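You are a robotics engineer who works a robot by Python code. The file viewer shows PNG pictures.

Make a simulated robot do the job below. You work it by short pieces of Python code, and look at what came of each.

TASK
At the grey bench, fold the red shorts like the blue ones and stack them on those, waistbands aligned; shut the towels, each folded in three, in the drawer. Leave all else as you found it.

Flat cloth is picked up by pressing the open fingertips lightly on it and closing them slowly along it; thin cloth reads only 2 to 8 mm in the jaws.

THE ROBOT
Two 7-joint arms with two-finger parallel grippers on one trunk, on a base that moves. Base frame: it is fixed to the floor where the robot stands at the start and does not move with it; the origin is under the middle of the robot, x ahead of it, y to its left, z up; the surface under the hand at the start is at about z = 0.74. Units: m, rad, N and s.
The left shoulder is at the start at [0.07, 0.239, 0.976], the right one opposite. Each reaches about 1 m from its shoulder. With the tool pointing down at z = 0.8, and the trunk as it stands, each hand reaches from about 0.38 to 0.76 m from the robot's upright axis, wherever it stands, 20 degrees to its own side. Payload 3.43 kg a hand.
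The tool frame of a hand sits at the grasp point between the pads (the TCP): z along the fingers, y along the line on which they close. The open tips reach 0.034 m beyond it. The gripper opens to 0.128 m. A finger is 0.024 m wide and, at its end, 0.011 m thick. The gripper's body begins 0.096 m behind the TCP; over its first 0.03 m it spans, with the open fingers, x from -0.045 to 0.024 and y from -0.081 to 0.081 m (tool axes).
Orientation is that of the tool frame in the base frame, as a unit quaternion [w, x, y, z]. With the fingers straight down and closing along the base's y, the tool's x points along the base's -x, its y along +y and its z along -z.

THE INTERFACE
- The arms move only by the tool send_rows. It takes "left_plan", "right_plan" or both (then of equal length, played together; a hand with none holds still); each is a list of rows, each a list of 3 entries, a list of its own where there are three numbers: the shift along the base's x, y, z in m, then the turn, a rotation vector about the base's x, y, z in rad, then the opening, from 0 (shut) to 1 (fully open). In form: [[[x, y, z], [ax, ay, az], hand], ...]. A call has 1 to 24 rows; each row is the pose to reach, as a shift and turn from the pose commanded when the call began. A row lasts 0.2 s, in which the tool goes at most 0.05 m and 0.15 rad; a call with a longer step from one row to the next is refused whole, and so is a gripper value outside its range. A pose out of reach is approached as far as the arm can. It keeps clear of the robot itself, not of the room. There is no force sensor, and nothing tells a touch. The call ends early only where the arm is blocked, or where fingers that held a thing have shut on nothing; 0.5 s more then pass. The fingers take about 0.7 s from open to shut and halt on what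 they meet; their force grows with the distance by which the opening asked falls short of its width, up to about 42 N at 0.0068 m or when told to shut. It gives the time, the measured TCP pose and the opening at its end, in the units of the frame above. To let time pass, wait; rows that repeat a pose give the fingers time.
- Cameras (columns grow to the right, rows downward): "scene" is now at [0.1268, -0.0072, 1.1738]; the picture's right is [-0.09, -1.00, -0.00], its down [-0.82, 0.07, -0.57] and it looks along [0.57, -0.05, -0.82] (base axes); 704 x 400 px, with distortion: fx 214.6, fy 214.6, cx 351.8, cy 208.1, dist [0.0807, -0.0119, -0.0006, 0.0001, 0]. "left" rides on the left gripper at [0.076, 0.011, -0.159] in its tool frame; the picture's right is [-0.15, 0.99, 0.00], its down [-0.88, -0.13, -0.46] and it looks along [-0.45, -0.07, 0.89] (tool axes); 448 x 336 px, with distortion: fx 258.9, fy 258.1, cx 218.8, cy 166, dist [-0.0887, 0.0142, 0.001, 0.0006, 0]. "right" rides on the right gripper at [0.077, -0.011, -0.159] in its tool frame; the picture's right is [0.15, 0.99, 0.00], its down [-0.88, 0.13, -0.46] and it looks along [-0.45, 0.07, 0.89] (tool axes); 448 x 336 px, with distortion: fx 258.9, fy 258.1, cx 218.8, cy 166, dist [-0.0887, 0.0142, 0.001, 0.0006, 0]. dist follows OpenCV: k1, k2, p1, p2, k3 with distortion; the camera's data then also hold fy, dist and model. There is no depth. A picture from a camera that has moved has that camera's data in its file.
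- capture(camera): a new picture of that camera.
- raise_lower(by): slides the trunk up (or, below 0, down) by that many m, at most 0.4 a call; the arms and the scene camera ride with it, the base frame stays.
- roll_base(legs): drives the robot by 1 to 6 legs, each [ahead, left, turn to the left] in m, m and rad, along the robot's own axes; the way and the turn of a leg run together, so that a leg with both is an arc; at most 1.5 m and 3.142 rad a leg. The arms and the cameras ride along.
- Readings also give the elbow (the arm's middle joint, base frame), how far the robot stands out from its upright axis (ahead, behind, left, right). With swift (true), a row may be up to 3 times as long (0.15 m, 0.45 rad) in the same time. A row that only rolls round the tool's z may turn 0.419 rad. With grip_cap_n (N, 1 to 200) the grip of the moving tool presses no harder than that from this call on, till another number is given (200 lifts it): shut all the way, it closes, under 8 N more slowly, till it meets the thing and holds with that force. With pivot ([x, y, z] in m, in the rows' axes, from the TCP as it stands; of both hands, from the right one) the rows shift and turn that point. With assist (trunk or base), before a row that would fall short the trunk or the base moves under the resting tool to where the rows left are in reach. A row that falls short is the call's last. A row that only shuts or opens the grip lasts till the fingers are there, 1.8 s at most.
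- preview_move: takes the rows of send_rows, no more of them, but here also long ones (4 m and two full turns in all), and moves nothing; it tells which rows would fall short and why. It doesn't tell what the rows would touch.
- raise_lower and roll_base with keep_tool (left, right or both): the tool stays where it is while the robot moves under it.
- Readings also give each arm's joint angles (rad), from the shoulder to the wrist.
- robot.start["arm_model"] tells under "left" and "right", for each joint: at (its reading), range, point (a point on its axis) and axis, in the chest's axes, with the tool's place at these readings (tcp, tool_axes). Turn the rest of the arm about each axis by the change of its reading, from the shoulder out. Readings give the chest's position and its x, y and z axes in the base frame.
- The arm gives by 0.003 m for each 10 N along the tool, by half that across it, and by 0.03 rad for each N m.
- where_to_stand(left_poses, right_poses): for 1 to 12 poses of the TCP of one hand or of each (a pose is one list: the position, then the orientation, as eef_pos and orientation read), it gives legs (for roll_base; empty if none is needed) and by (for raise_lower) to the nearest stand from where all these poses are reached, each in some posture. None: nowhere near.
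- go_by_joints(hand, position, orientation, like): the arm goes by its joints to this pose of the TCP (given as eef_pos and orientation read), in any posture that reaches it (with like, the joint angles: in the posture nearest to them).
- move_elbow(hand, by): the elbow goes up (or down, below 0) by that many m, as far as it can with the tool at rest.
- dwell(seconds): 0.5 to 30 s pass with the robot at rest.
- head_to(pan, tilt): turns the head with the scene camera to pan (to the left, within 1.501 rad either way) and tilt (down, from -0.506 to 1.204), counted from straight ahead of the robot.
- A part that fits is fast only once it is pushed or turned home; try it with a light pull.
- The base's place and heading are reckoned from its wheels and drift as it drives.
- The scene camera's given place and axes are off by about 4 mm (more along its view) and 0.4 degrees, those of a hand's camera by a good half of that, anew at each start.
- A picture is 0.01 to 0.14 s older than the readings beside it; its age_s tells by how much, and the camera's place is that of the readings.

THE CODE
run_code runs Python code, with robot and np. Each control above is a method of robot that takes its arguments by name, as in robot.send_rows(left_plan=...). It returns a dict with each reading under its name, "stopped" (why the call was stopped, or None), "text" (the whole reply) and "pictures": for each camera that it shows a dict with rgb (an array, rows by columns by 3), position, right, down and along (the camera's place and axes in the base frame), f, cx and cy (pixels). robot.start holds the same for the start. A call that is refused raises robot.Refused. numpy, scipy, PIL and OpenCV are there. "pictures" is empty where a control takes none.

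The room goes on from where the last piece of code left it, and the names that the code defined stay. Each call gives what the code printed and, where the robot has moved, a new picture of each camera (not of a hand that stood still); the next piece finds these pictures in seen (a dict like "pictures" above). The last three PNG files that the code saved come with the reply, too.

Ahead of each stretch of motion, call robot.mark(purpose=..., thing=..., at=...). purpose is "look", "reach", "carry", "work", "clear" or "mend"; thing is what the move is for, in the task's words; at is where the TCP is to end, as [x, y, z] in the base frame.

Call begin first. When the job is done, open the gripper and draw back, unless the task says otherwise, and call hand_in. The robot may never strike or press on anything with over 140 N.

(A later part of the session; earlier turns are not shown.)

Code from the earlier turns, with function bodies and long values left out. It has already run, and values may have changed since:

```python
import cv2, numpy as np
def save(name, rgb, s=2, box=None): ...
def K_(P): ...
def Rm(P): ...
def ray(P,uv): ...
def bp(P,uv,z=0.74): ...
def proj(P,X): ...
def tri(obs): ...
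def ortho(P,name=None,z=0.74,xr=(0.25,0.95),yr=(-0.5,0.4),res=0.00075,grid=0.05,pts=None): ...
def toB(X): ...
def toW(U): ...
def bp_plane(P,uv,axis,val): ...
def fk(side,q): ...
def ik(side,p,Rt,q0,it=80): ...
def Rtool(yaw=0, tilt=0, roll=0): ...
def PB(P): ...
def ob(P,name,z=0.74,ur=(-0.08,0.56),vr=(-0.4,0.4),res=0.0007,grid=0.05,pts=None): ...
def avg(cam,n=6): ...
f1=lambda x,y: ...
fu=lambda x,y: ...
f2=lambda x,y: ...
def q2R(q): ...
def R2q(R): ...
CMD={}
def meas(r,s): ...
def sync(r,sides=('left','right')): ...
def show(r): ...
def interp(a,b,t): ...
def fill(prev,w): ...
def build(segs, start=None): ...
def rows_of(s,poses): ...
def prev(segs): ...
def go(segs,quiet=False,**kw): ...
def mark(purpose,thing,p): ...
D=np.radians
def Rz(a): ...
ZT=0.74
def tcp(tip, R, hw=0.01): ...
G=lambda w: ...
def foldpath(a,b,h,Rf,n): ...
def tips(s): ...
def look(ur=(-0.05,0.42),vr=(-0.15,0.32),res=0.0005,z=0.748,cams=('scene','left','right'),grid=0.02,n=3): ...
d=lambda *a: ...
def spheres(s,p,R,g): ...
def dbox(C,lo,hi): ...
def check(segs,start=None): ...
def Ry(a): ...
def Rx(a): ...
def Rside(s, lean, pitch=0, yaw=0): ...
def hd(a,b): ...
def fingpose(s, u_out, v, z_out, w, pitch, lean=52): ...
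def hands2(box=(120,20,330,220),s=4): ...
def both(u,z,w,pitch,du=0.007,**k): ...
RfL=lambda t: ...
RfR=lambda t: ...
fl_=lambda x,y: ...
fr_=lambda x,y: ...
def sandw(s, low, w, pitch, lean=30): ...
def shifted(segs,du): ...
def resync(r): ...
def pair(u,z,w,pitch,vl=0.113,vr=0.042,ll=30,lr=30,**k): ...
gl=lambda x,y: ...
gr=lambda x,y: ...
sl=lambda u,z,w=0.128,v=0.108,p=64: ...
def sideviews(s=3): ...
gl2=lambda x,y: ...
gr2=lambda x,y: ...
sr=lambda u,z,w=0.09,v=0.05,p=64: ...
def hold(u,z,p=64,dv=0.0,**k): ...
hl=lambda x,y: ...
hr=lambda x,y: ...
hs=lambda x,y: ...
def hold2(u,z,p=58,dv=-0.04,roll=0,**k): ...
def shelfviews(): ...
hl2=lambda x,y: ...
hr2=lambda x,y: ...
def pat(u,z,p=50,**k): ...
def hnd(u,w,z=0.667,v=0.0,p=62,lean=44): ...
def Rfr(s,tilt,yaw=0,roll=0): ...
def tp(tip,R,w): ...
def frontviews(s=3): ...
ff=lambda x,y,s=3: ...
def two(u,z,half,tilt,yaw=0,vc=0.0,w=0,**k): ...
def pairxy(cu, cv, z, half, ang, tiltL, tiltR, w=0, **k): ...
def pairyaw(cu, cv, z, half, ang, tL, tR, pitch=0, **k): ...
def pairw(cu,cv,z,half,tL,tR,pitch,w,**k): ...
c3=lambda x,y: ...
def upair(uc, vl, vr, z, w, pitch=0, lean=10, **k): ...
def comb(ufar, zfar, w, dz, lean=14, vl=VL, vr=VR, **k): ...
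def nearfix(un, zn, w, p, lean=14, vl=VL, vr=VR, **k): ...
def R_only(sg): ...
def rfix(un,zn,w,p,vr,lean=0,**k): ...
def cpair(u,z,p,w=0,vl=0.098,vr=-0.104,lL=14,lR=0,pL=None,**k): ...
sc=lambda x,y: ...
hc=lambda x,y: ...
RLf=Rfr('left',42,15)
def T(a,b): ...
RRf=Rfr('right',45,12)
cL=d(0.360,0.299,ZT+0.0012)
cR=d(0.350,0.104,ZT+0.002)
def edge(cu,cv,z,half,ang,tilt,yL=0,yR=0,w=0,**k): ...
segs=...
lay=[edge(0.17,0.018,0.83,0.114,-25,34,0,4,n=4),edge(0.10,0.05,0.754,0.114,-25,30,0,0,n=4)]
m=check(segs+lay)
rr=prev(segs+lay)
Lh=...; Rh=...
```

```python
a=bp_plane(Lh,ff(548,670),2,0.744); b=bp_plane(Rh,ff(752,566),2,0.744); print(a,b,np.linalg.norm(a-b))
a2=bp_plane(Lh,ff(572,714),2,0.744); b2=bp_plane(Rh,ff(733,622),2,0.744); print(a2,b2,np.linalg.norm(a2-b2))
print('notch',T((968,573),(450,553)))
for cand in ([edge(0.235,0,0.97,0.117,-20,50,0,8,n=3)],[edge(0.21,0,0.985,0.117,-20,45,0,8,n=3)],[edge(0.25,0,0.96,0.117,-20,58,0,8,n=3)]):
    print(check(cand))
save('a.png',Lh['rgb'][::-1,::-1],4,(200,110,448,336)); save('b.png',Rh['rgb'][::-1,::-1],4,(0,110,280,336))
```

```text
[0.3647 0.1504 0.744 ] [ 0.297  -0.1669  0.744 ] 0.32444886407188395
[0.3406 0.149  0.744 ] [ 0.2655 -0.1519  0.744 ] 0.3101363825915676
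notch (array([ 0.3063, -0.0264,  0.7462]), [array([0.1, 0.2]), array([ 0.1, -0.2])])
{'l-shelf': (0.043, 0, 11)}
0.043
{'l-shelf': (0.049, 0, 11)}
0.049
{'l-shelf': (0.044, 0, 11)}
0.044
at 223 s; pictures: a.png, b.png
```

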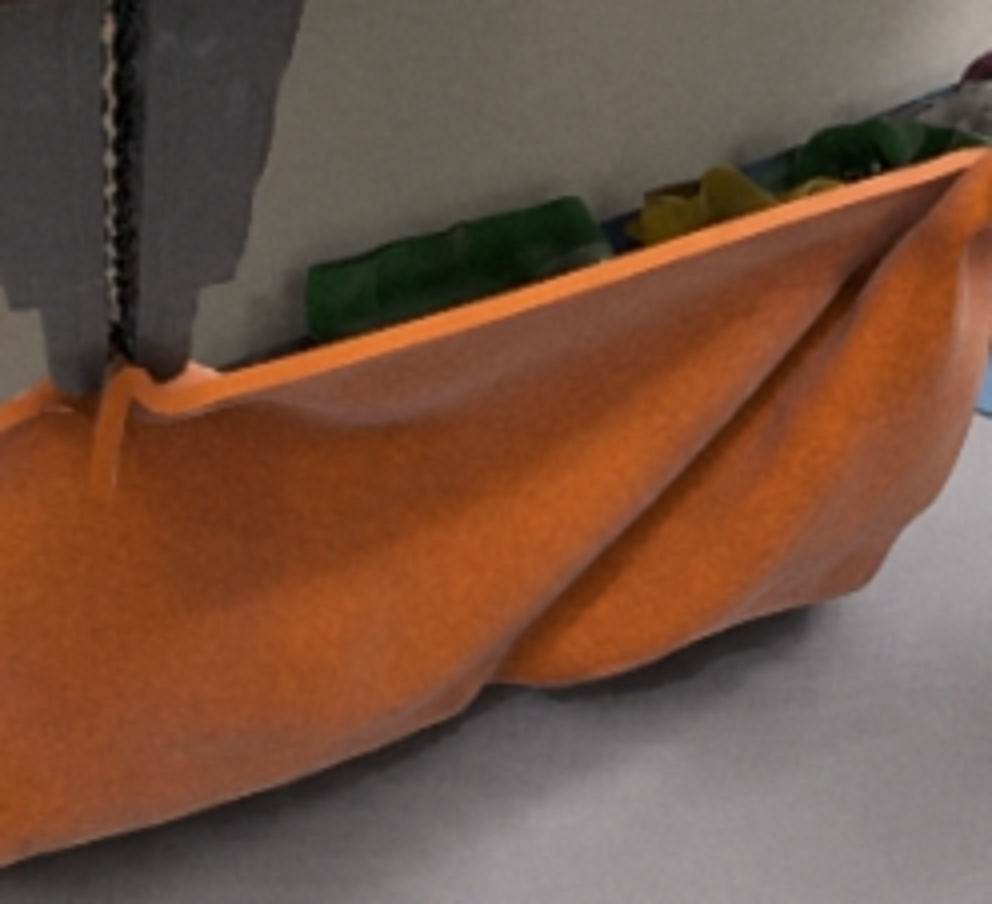

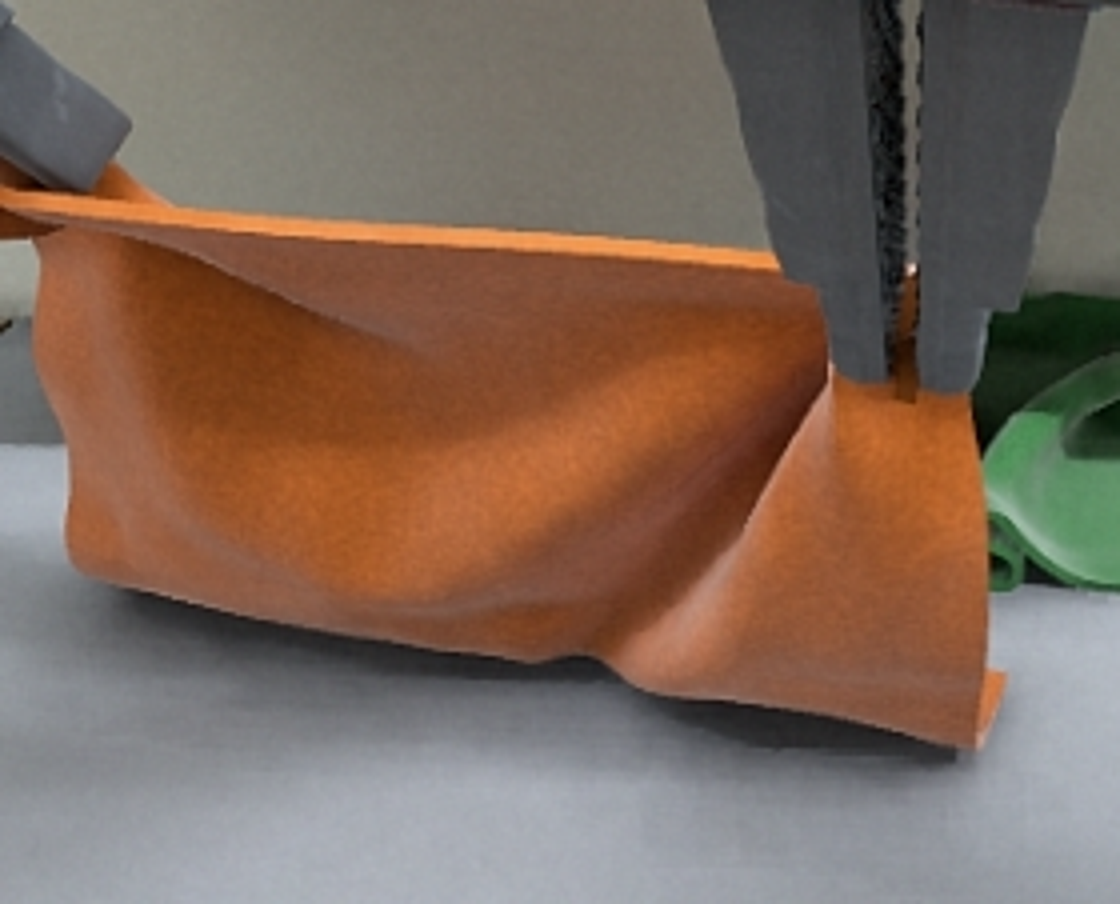

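```python
lay=[edge(0.17,0.035,0.835,0.116,-22,34,0,8,n=4),edge(0.115,0.066,0.775,0.118,-22,30,0,8,n=3),edge(0.092,0.075,0.752,0.118,-22,28,0,8,n=2)]
m=check(lay); rr=prev(lay)
if 'every row' in rr['text'] and m>0:
    mark('work','orange towel',lay[-1]['L'][0]); r=go(lay)
    Lh,Rh=frontviews(); S=avg('scene',4); ob(S,'c.png',z=0.745,ur=(-0.04,0.42),vr=(-0.22,0.30),res=0.0005,grid=0.02)
```

```text
{'r-bench': (0.051, 8, 17), 'l-shelf': (0.046, 0, 11), 'l-bench': (0.051, 8, 17)}
9 rows: every row is in reach
left p [0.1293 0.1853 0.7864] err [-0.3 -1.8 -0.3] rot 0.009 w 0.0033 elb [-0.17  0.5   1.02]
right p [ 0.0399 -0.0324  0.7876] err [-0.9  0.3  0.9] rot 0.011 w 0.0046 elb [ 0.01 -0.3   1.16]
t 225.4 stopped None
at 225 s; pictures: scene, right, left, a.png, b.png, c.png
```

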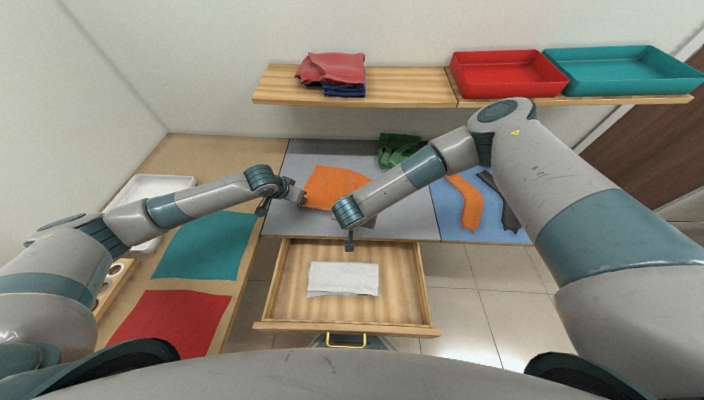

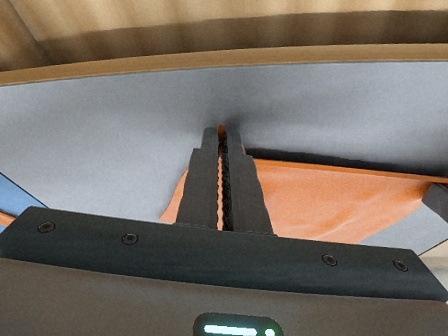

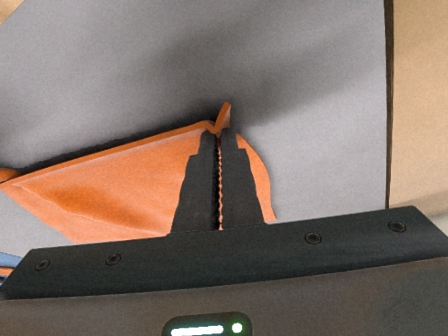

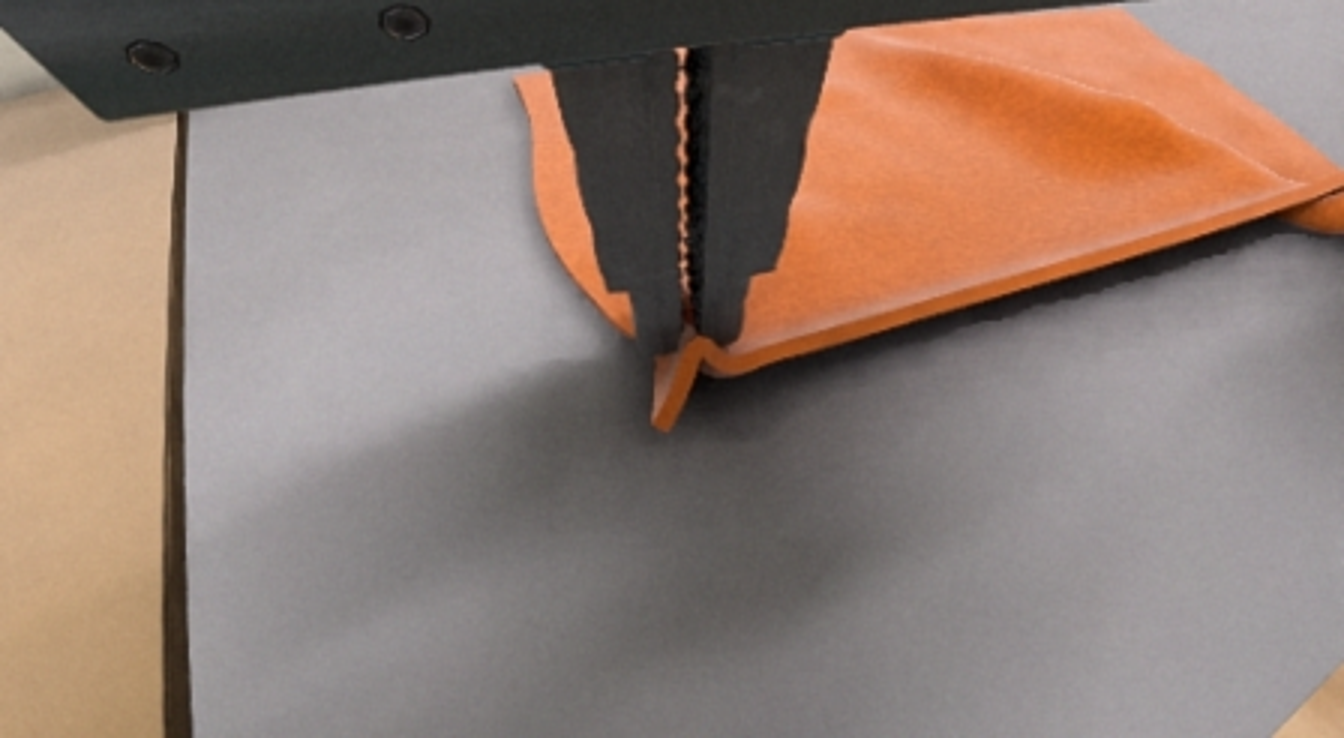

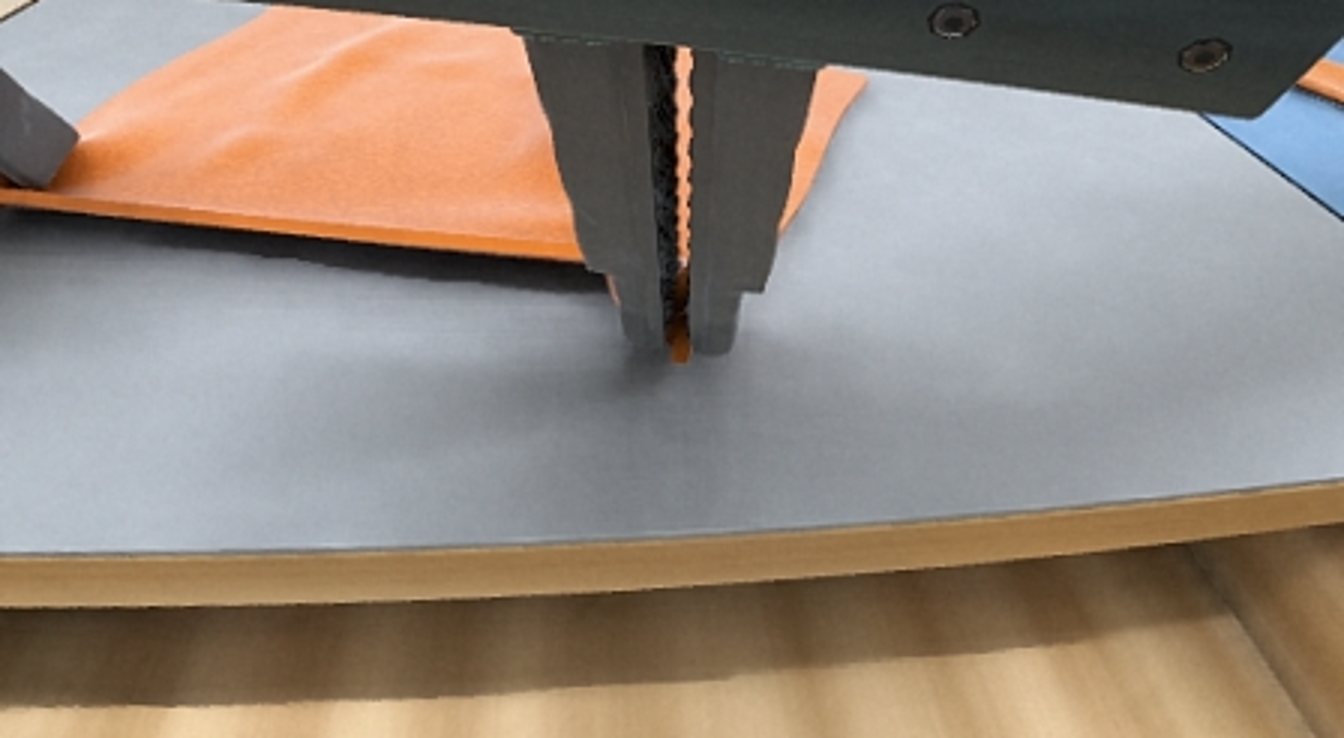

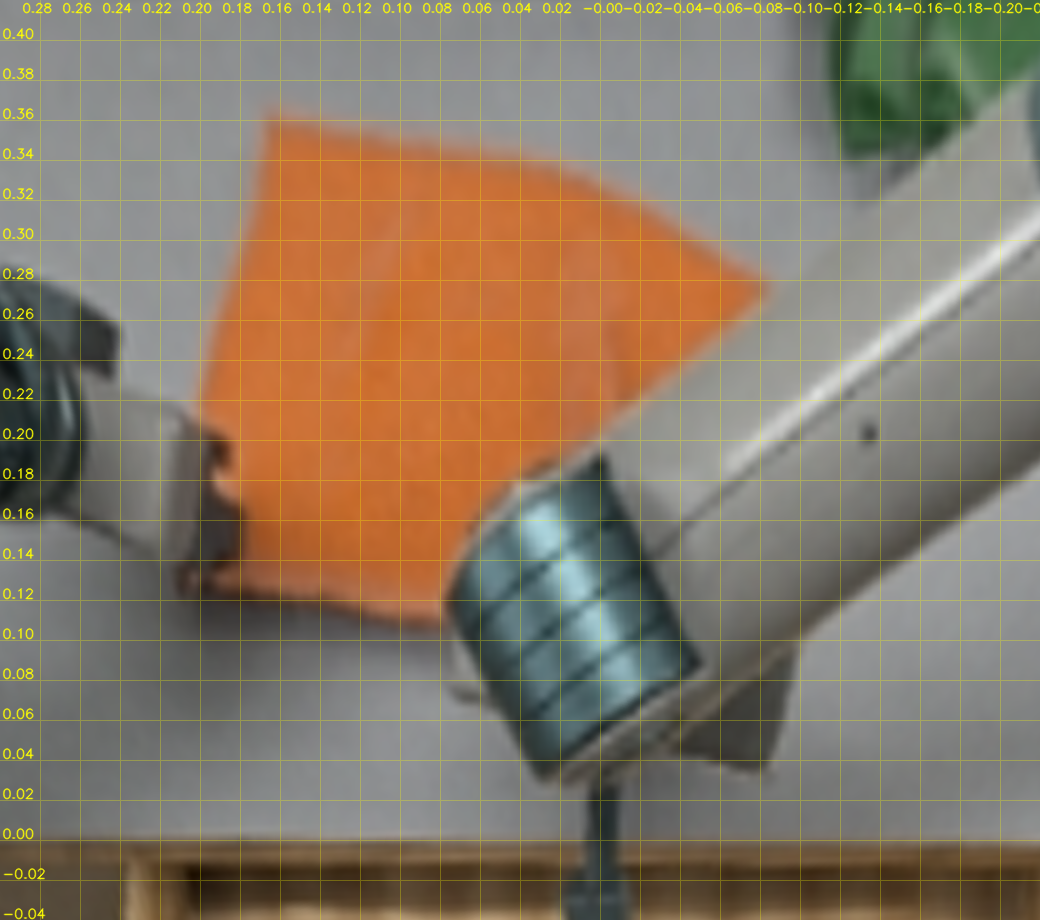

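```python
def pairo(cu,cv,z,half,ang,tL,tR,pitch=0,w=0,**k):
    s=pairyaw(cu,cv,z,half,ang,tL,tR,pitch,**k)
    for key in 'LR': s[key]=(s[key][0],s[key][1],G(w))
    return s
pL,RL_,_=CMD['left']; pR,RR_,_=CMD['right']
yv=Rz(D(-22))@d(0,1,0)
rel=[dict(L=(pL+0.010*yv+d(0,0,0.002),RL_,G(0.032)),R=(pR-0.012*yv+d(0,0,0.002),RR_,G(0.034)),n=2),
     dict(L=(pL+0.008*yv+d(-0.008,-0.004,0.04),RL_,G(0.032)),R=(pR-0.012*yv+d(-0.008,0,0.045),RR_,G(0.034)),n=1)]
hov=pairo(0.186,-0.022,ZT+0.032,0.096,-14,22,14,w=0.032,n=3)
mid=dict(L=tp((0.11,0.12,0.80),Rz(D(-19))@Rtool(0,D(26)),0.032),R=tp((0.19,-0.055,0.805),Rz(D(-14))@Rtool(0,D(20)),0.032),n=3)
mid2=dict(L=tp((0.095,0.05,0.795),Rz(D(-16))@Rtool(0,D(24)),0.032),R=tp((0.265,-0.048,0.795),Rz(D(-14))@Rtool(0,D(15)),0.032),n=2)
segs=rel+[mid,mid2,hov]
m=check(segs); rr=prev(segs)
if 'every row' in rr['text'] and m>0:
    mark('clear','orange towel',rel[-1]['L'][0]); r=go(rel,quiet=True)
    mark('reach','orange towel',hov['L'][0]); r=go(segs[2:])
    V=look(ur=(-0.02,0.40),vr=(-0.20,0.26),res=0.0005,z=0.744)
```

```text
{'r-shelf': (0.022, 11, 0), 'r-bench': (0.052, 0, 17), 'l-bench': (0.052, 0, 17), 'hands': (0.037, 5)}
12 rows: every row is in reach
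left p [0.09   0.0024 0.8076] err [0.6 0.4 0.3] rot 0.006 w 0.0321 elb [-0.09  0.35  0.98]
right p [ 0.28   -0.0462  0.8076] err [-0.6 -0.6  0.2] rot 0.004 w 0.0337 elb [ 0.01 -0.26  1.16]
t 230.2 stopped None
at 230 s; pictures: scene, right, left, a.png, b.png, c.png
```

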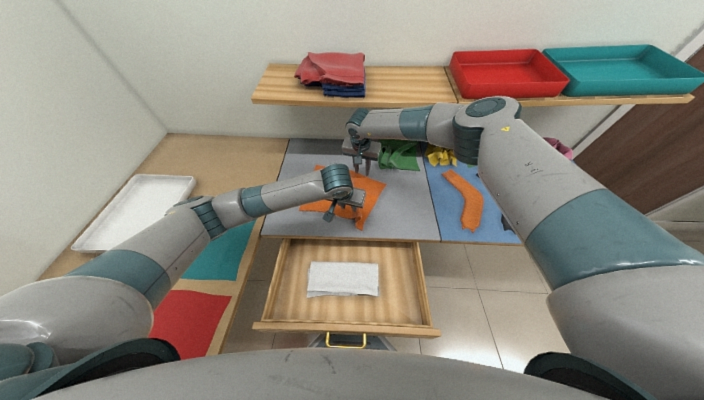

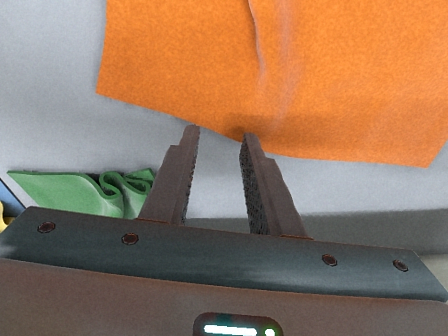

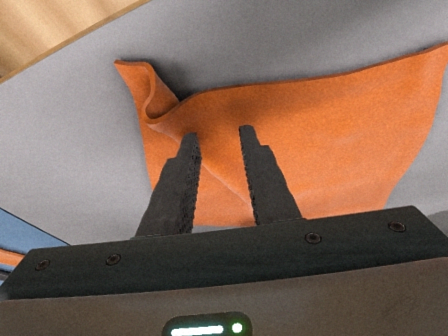

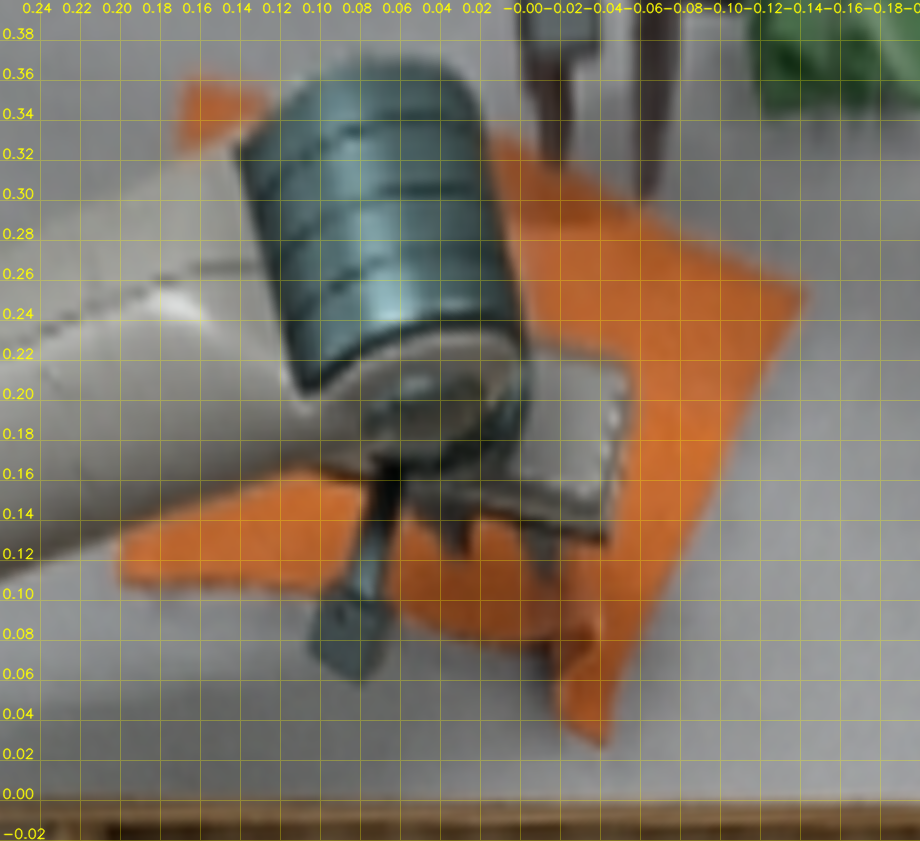

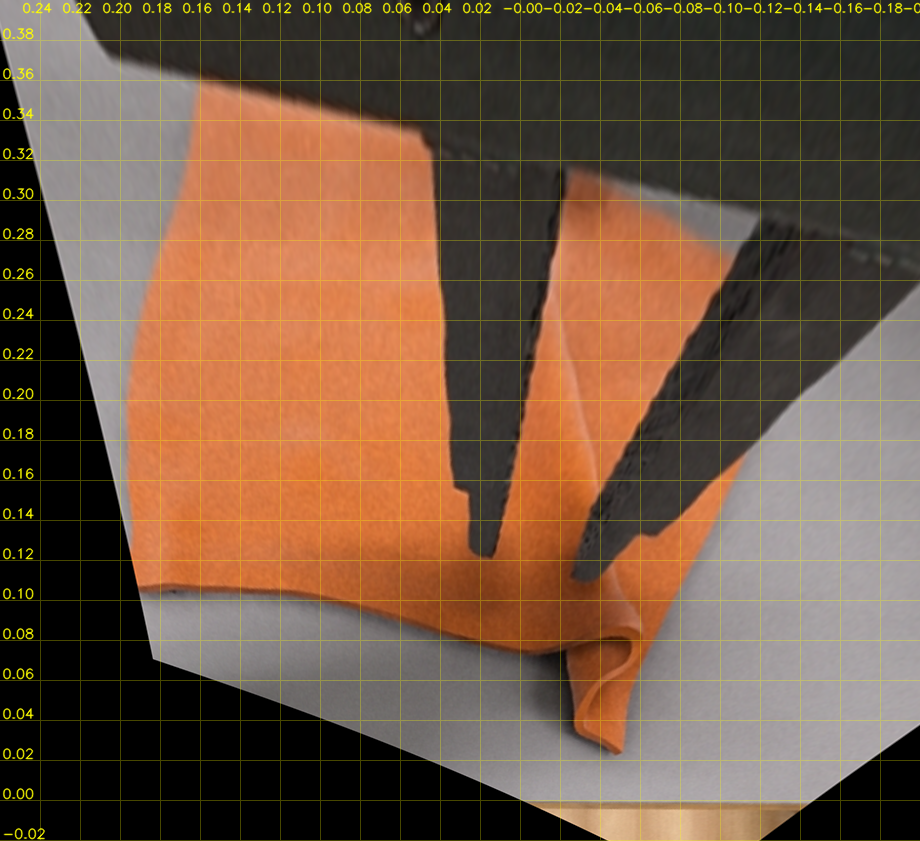

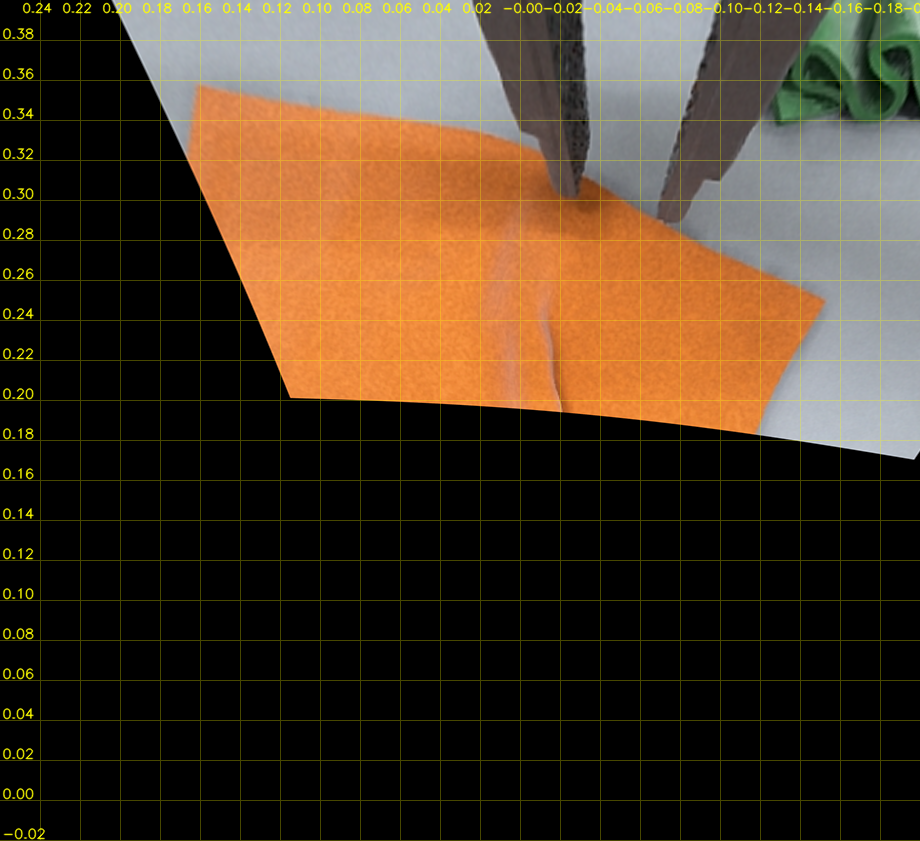

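```python
cu,cv,H,an=0.217,0.079,0.095,-8
tL,tR=30,27
app=[pairo(0.205,0.04,ZT+0.034,H,-11,27,22,w=0.032,n=2),pairo(cu-0.002,cv,ZT+0.02,H,an,tL,tR,w=0.032,n=2)]
dn=[pairo(cu,cv,ZT+0.008,H,an,tL,tR,w=0.032,n=1),pairo(cu,cv,ZT+0.0012,H,an,tL,tR,w=0.032,n=2),pairo(cu,cv,ZT+0.0012,H,an,tL,tR,w=0.006,n=4),dict(L=(None,None,0),R=(None,None,0))]
car=[pairo(cu-0.02,cv-0.005,0.79,H,an-3,29,25,n=2),pairo(0.13,0.055,0.89,H,-32,26,18),pairo(0.03,0.03,0.965,H,-65,22,12,-8),pairo(-0.04,0.02,0.93,H,-90,20,8,-12)]
lay=[pairo(-0.06,0.02,0.875,H,-90,20,8,-10),pairo(-0.17,0.02,0.76,H,-90,20,8,-10),pairo(-0.07,0.02,0.672,H,-90,20,8,-12)]
print(check(app+dn)); rr=prev(app+dn)
print(check(app+dn+car+lay)); rr=prev(app+dn+car+lay)
```

```text
{'r-shelf': (0.031, 0, 0), 'r-bench': (0.041, 11, 17), 'l-bench': (0.04, 11, 17), 'hands': (0.036, 3)}
0.031
12 rows: every row is in reach
{'r-shelf': (0.031, 0, 0), 'r-bench': (0.03, 35, 19), 'l-bench': (0.029, 35, 19), 'hands': (0.036, 3)}
0.029
36 rows: every row is in reach
at 230 s; pictures: scene
```

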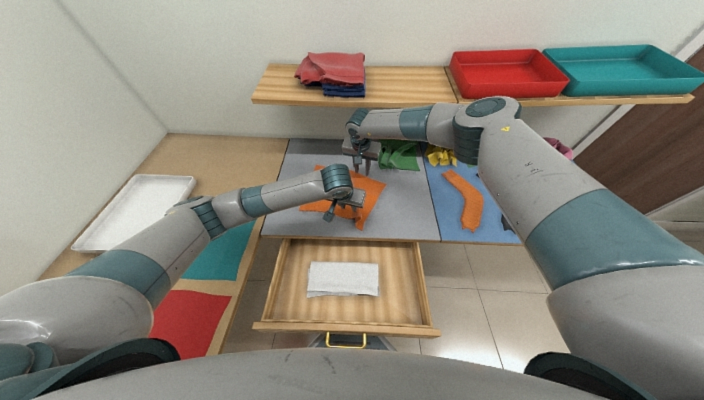

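```python
mark('reach','orange towel',dn[-2]['L'][0]); r=go(app+dn)
V=look(ur=(-0.02,0.40),vr=(-0.20,0.26),res=0.0005,z=0.744,cams=('scene',))
save('b.png',avg('left',2)['rgb'][::-1,::-1],2.5); save('c.png',avg('right',2)['rgb'][::-1,::-1],2.5)
```

```text
left p [0.1148 0.094  0.7784] err [0.2 0.6 2.8] rot 0.006 w 0.0035 elb [-0.14  0.42  0.97]
right p [0.3045 0.0676 0.7789] err [-0.1  0.9  2.9] rot 0.005 w 0.0064 elb [-0.02 -0.15  1.12]
t 239.0 stopped None
at 239 s; pictures: scene, right, left, a.png, b.png, c.png
```

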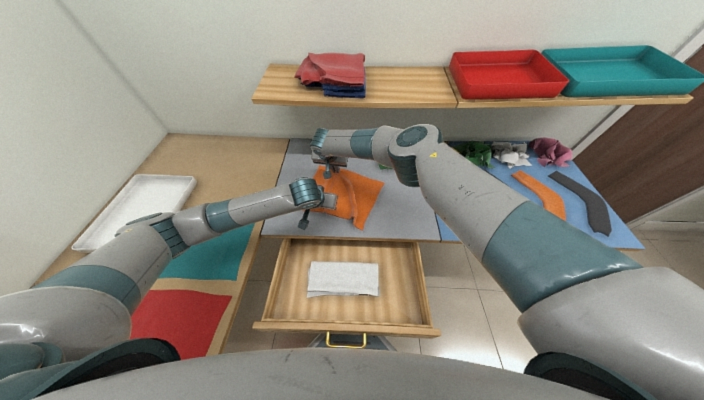

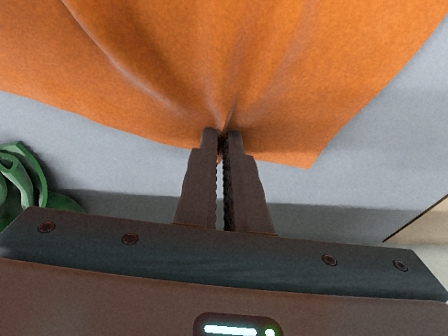

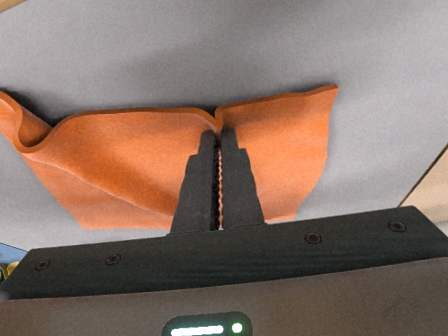

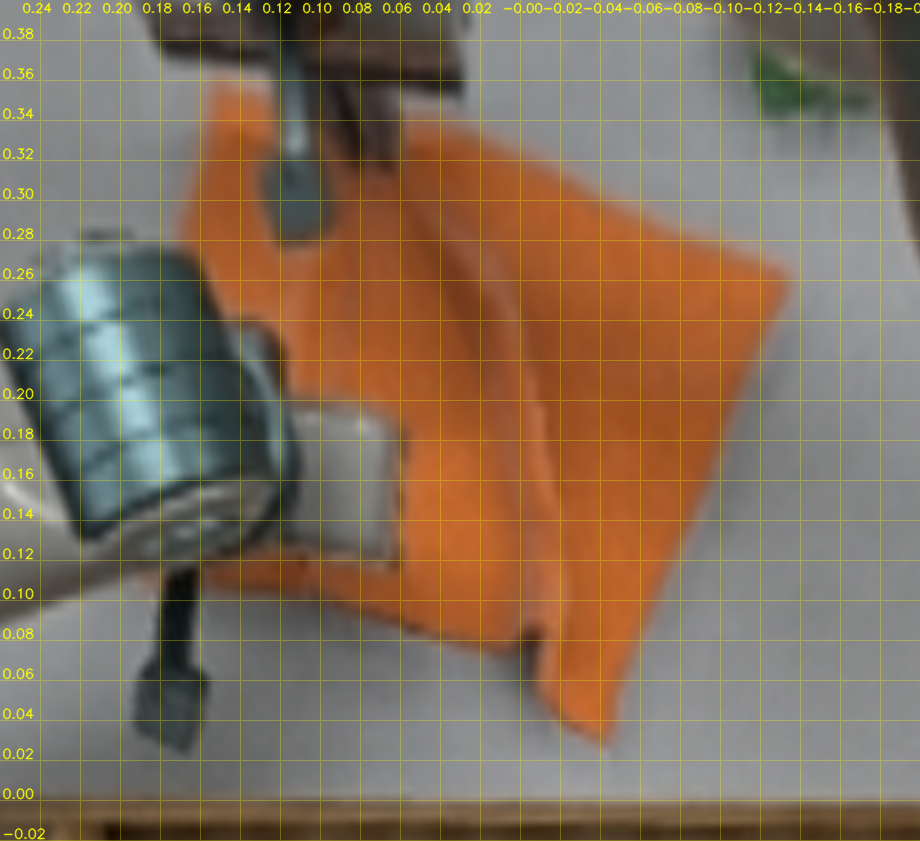

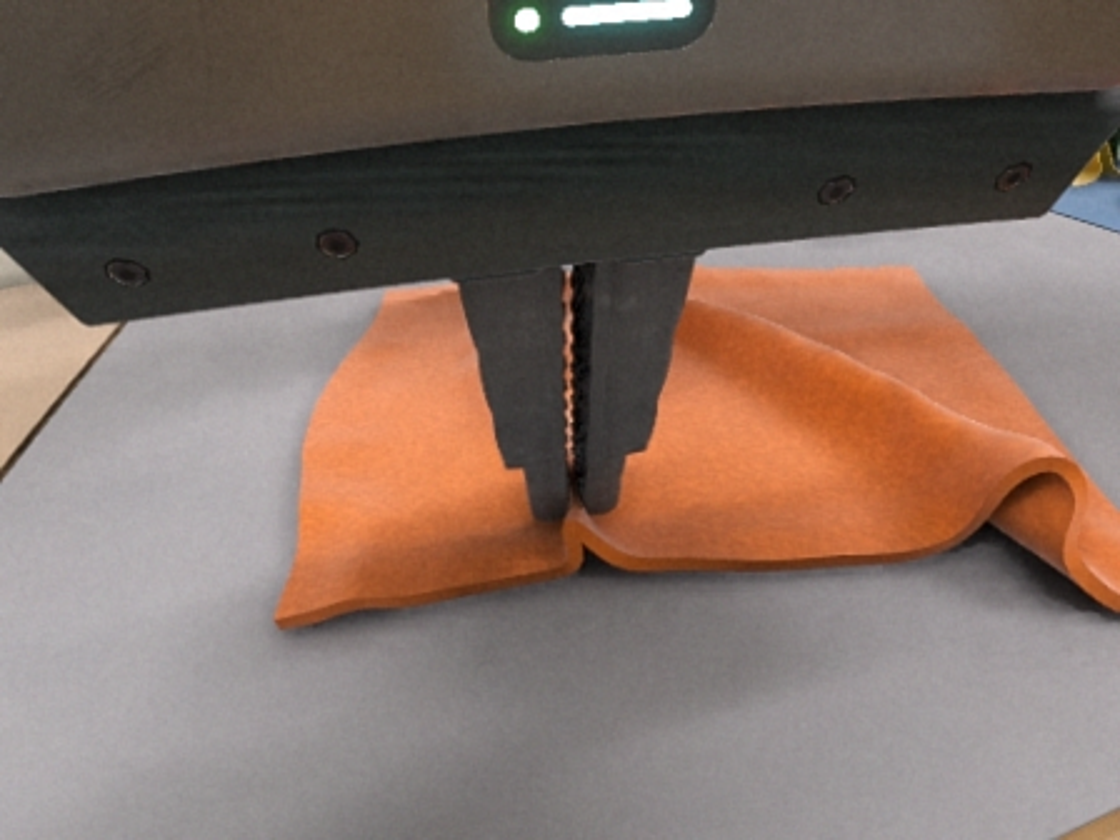

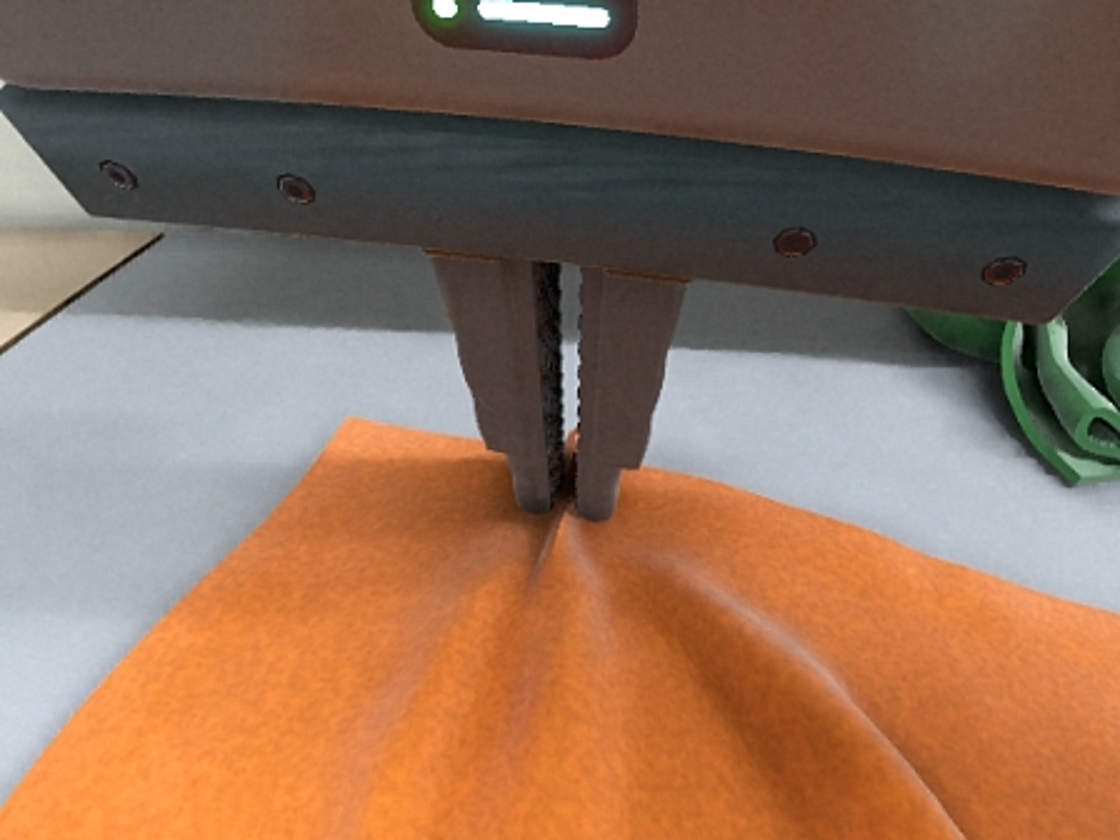

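```python
car=[pairo(cu-0.012,cv-0.012,0.785,H,an-2,29,26,n=2),pairo(0.14,0.045,0.89,H,-30,26,19),pairo(0.04,0.025,0.97,H,-65,22,13,-6),pairo(-0.02,0.02,0.965,H,-85,20,10,-9),pairo(-0.06,0.02,0.915,H,-90,20,9,-10,n=3)]
m=check(car); rr=prev(car)
if 'every row' in rr['text'] and m>0:
    mark('carry','orange towel',car[-1]['L'][0]); r=go(car)
    S=avg('scene',4); Lh=avg('left',3); Rh=avg('right',3)
    save('a.png',S['rgb'],4,(220,120,480,360))
    save('b.png',Lh['rgb'],2.5); save('c.png',Rh['rgb'],2.5)
```

```text
{'r-shelf': (0.039, 4, 11), 'hands': (0.036, 0)}
17 rows: every row is in reach
left p [-0.0533  0.1179  0.95  ] err [0.6 0.6 0.2] rot 0.007 w 0.0035 elb [-0.13  0.51  1.09]
right p [-0.0545 -0.0798  0.9502] err [-0.6 -0.2  0.6] rot 0.001 w 0.0033 elb [-0.01 -0.37  1.28]
t 243.0 stopped None
at 244 s; pictures: scene, right, left, a.png, b.png, c.png
```

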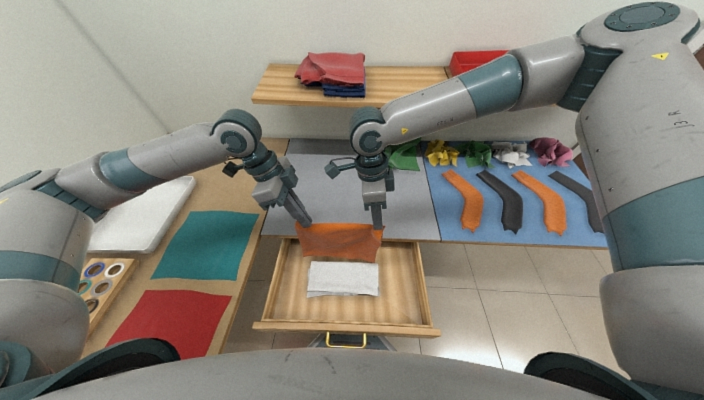

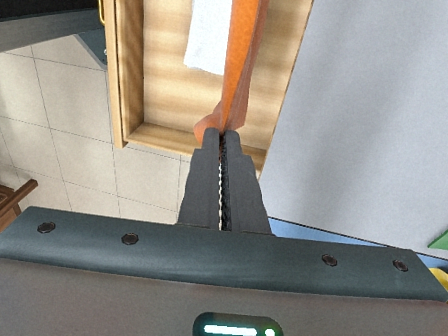

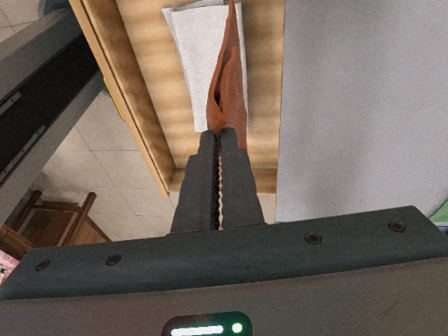

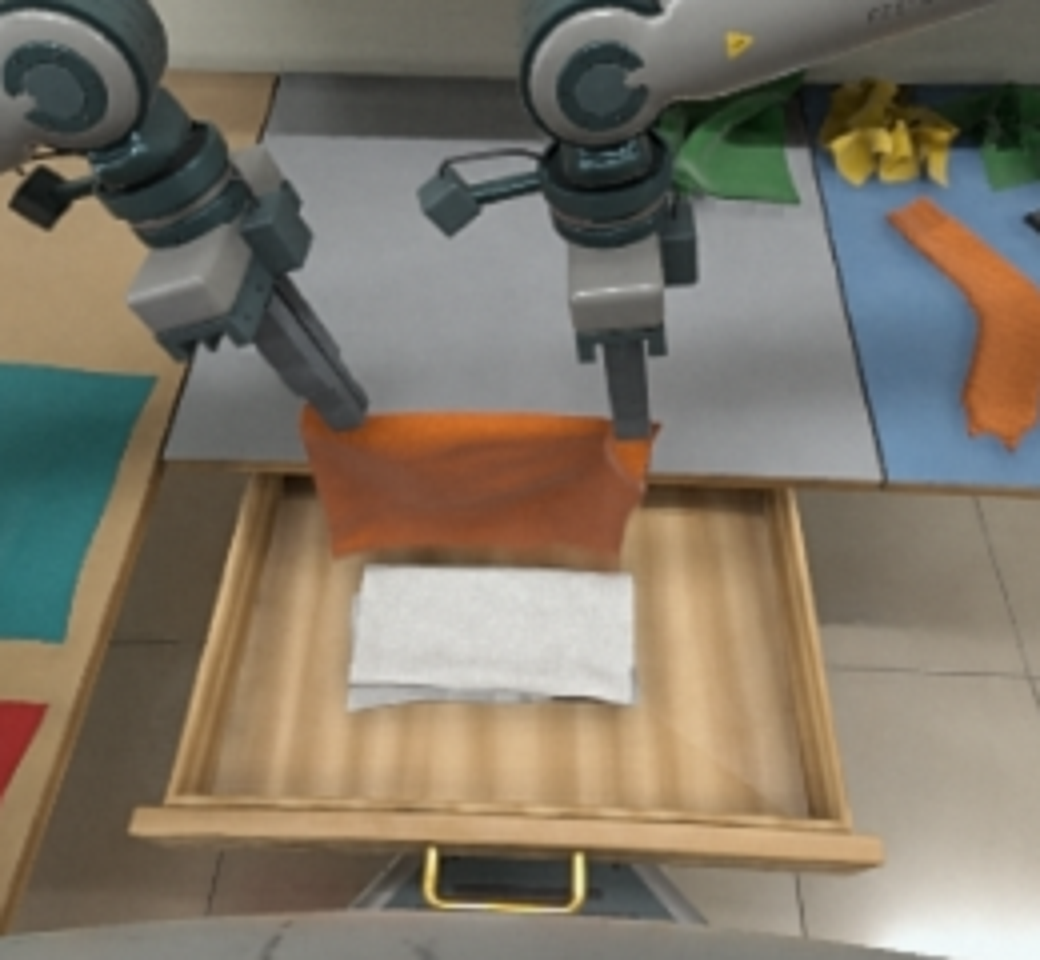

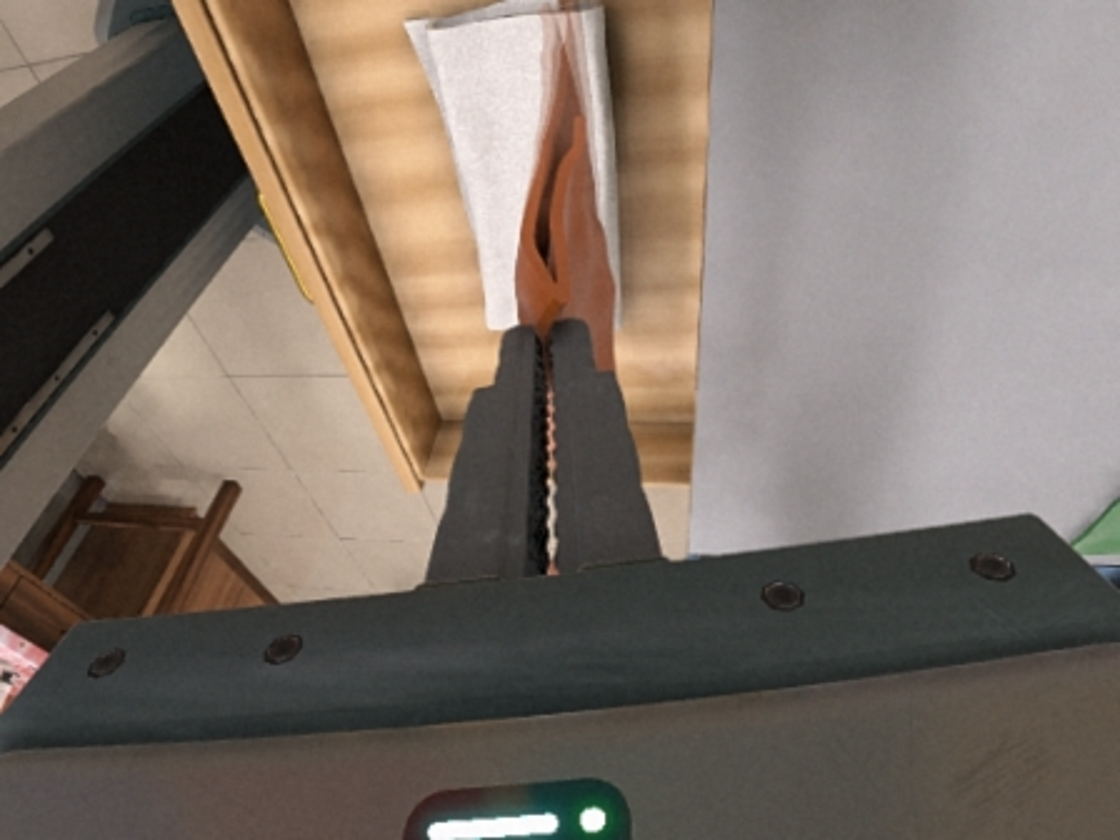

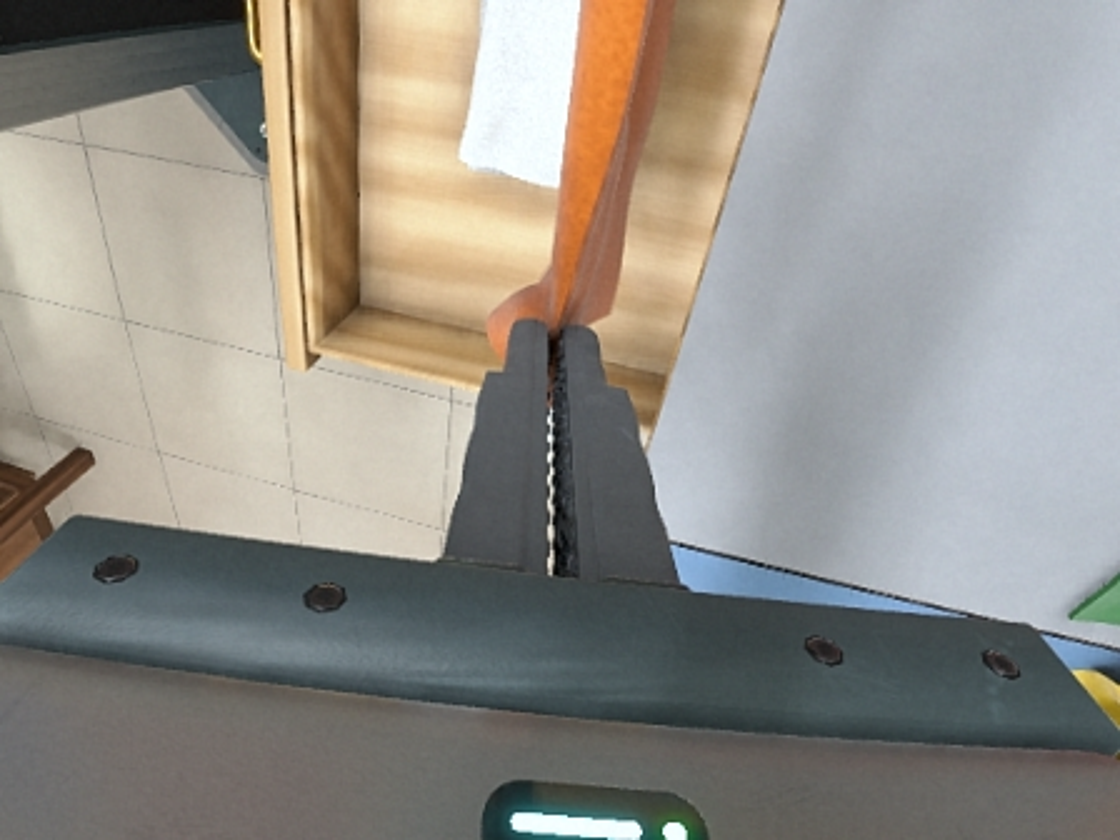

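```python
S=avg('scene',3); Lh=avg('left',2); Rh=avg('right',2)
save('a.png',S['rgb'],8,(280,205,400,305))
save('b.png',Lh['rgb'],6,(170,0,290,170)); save('c.png',Rh['rgb'],6,(160,20,300,170))
```

```text
at 245 s; pictures: a.png, b.png, c.png
```

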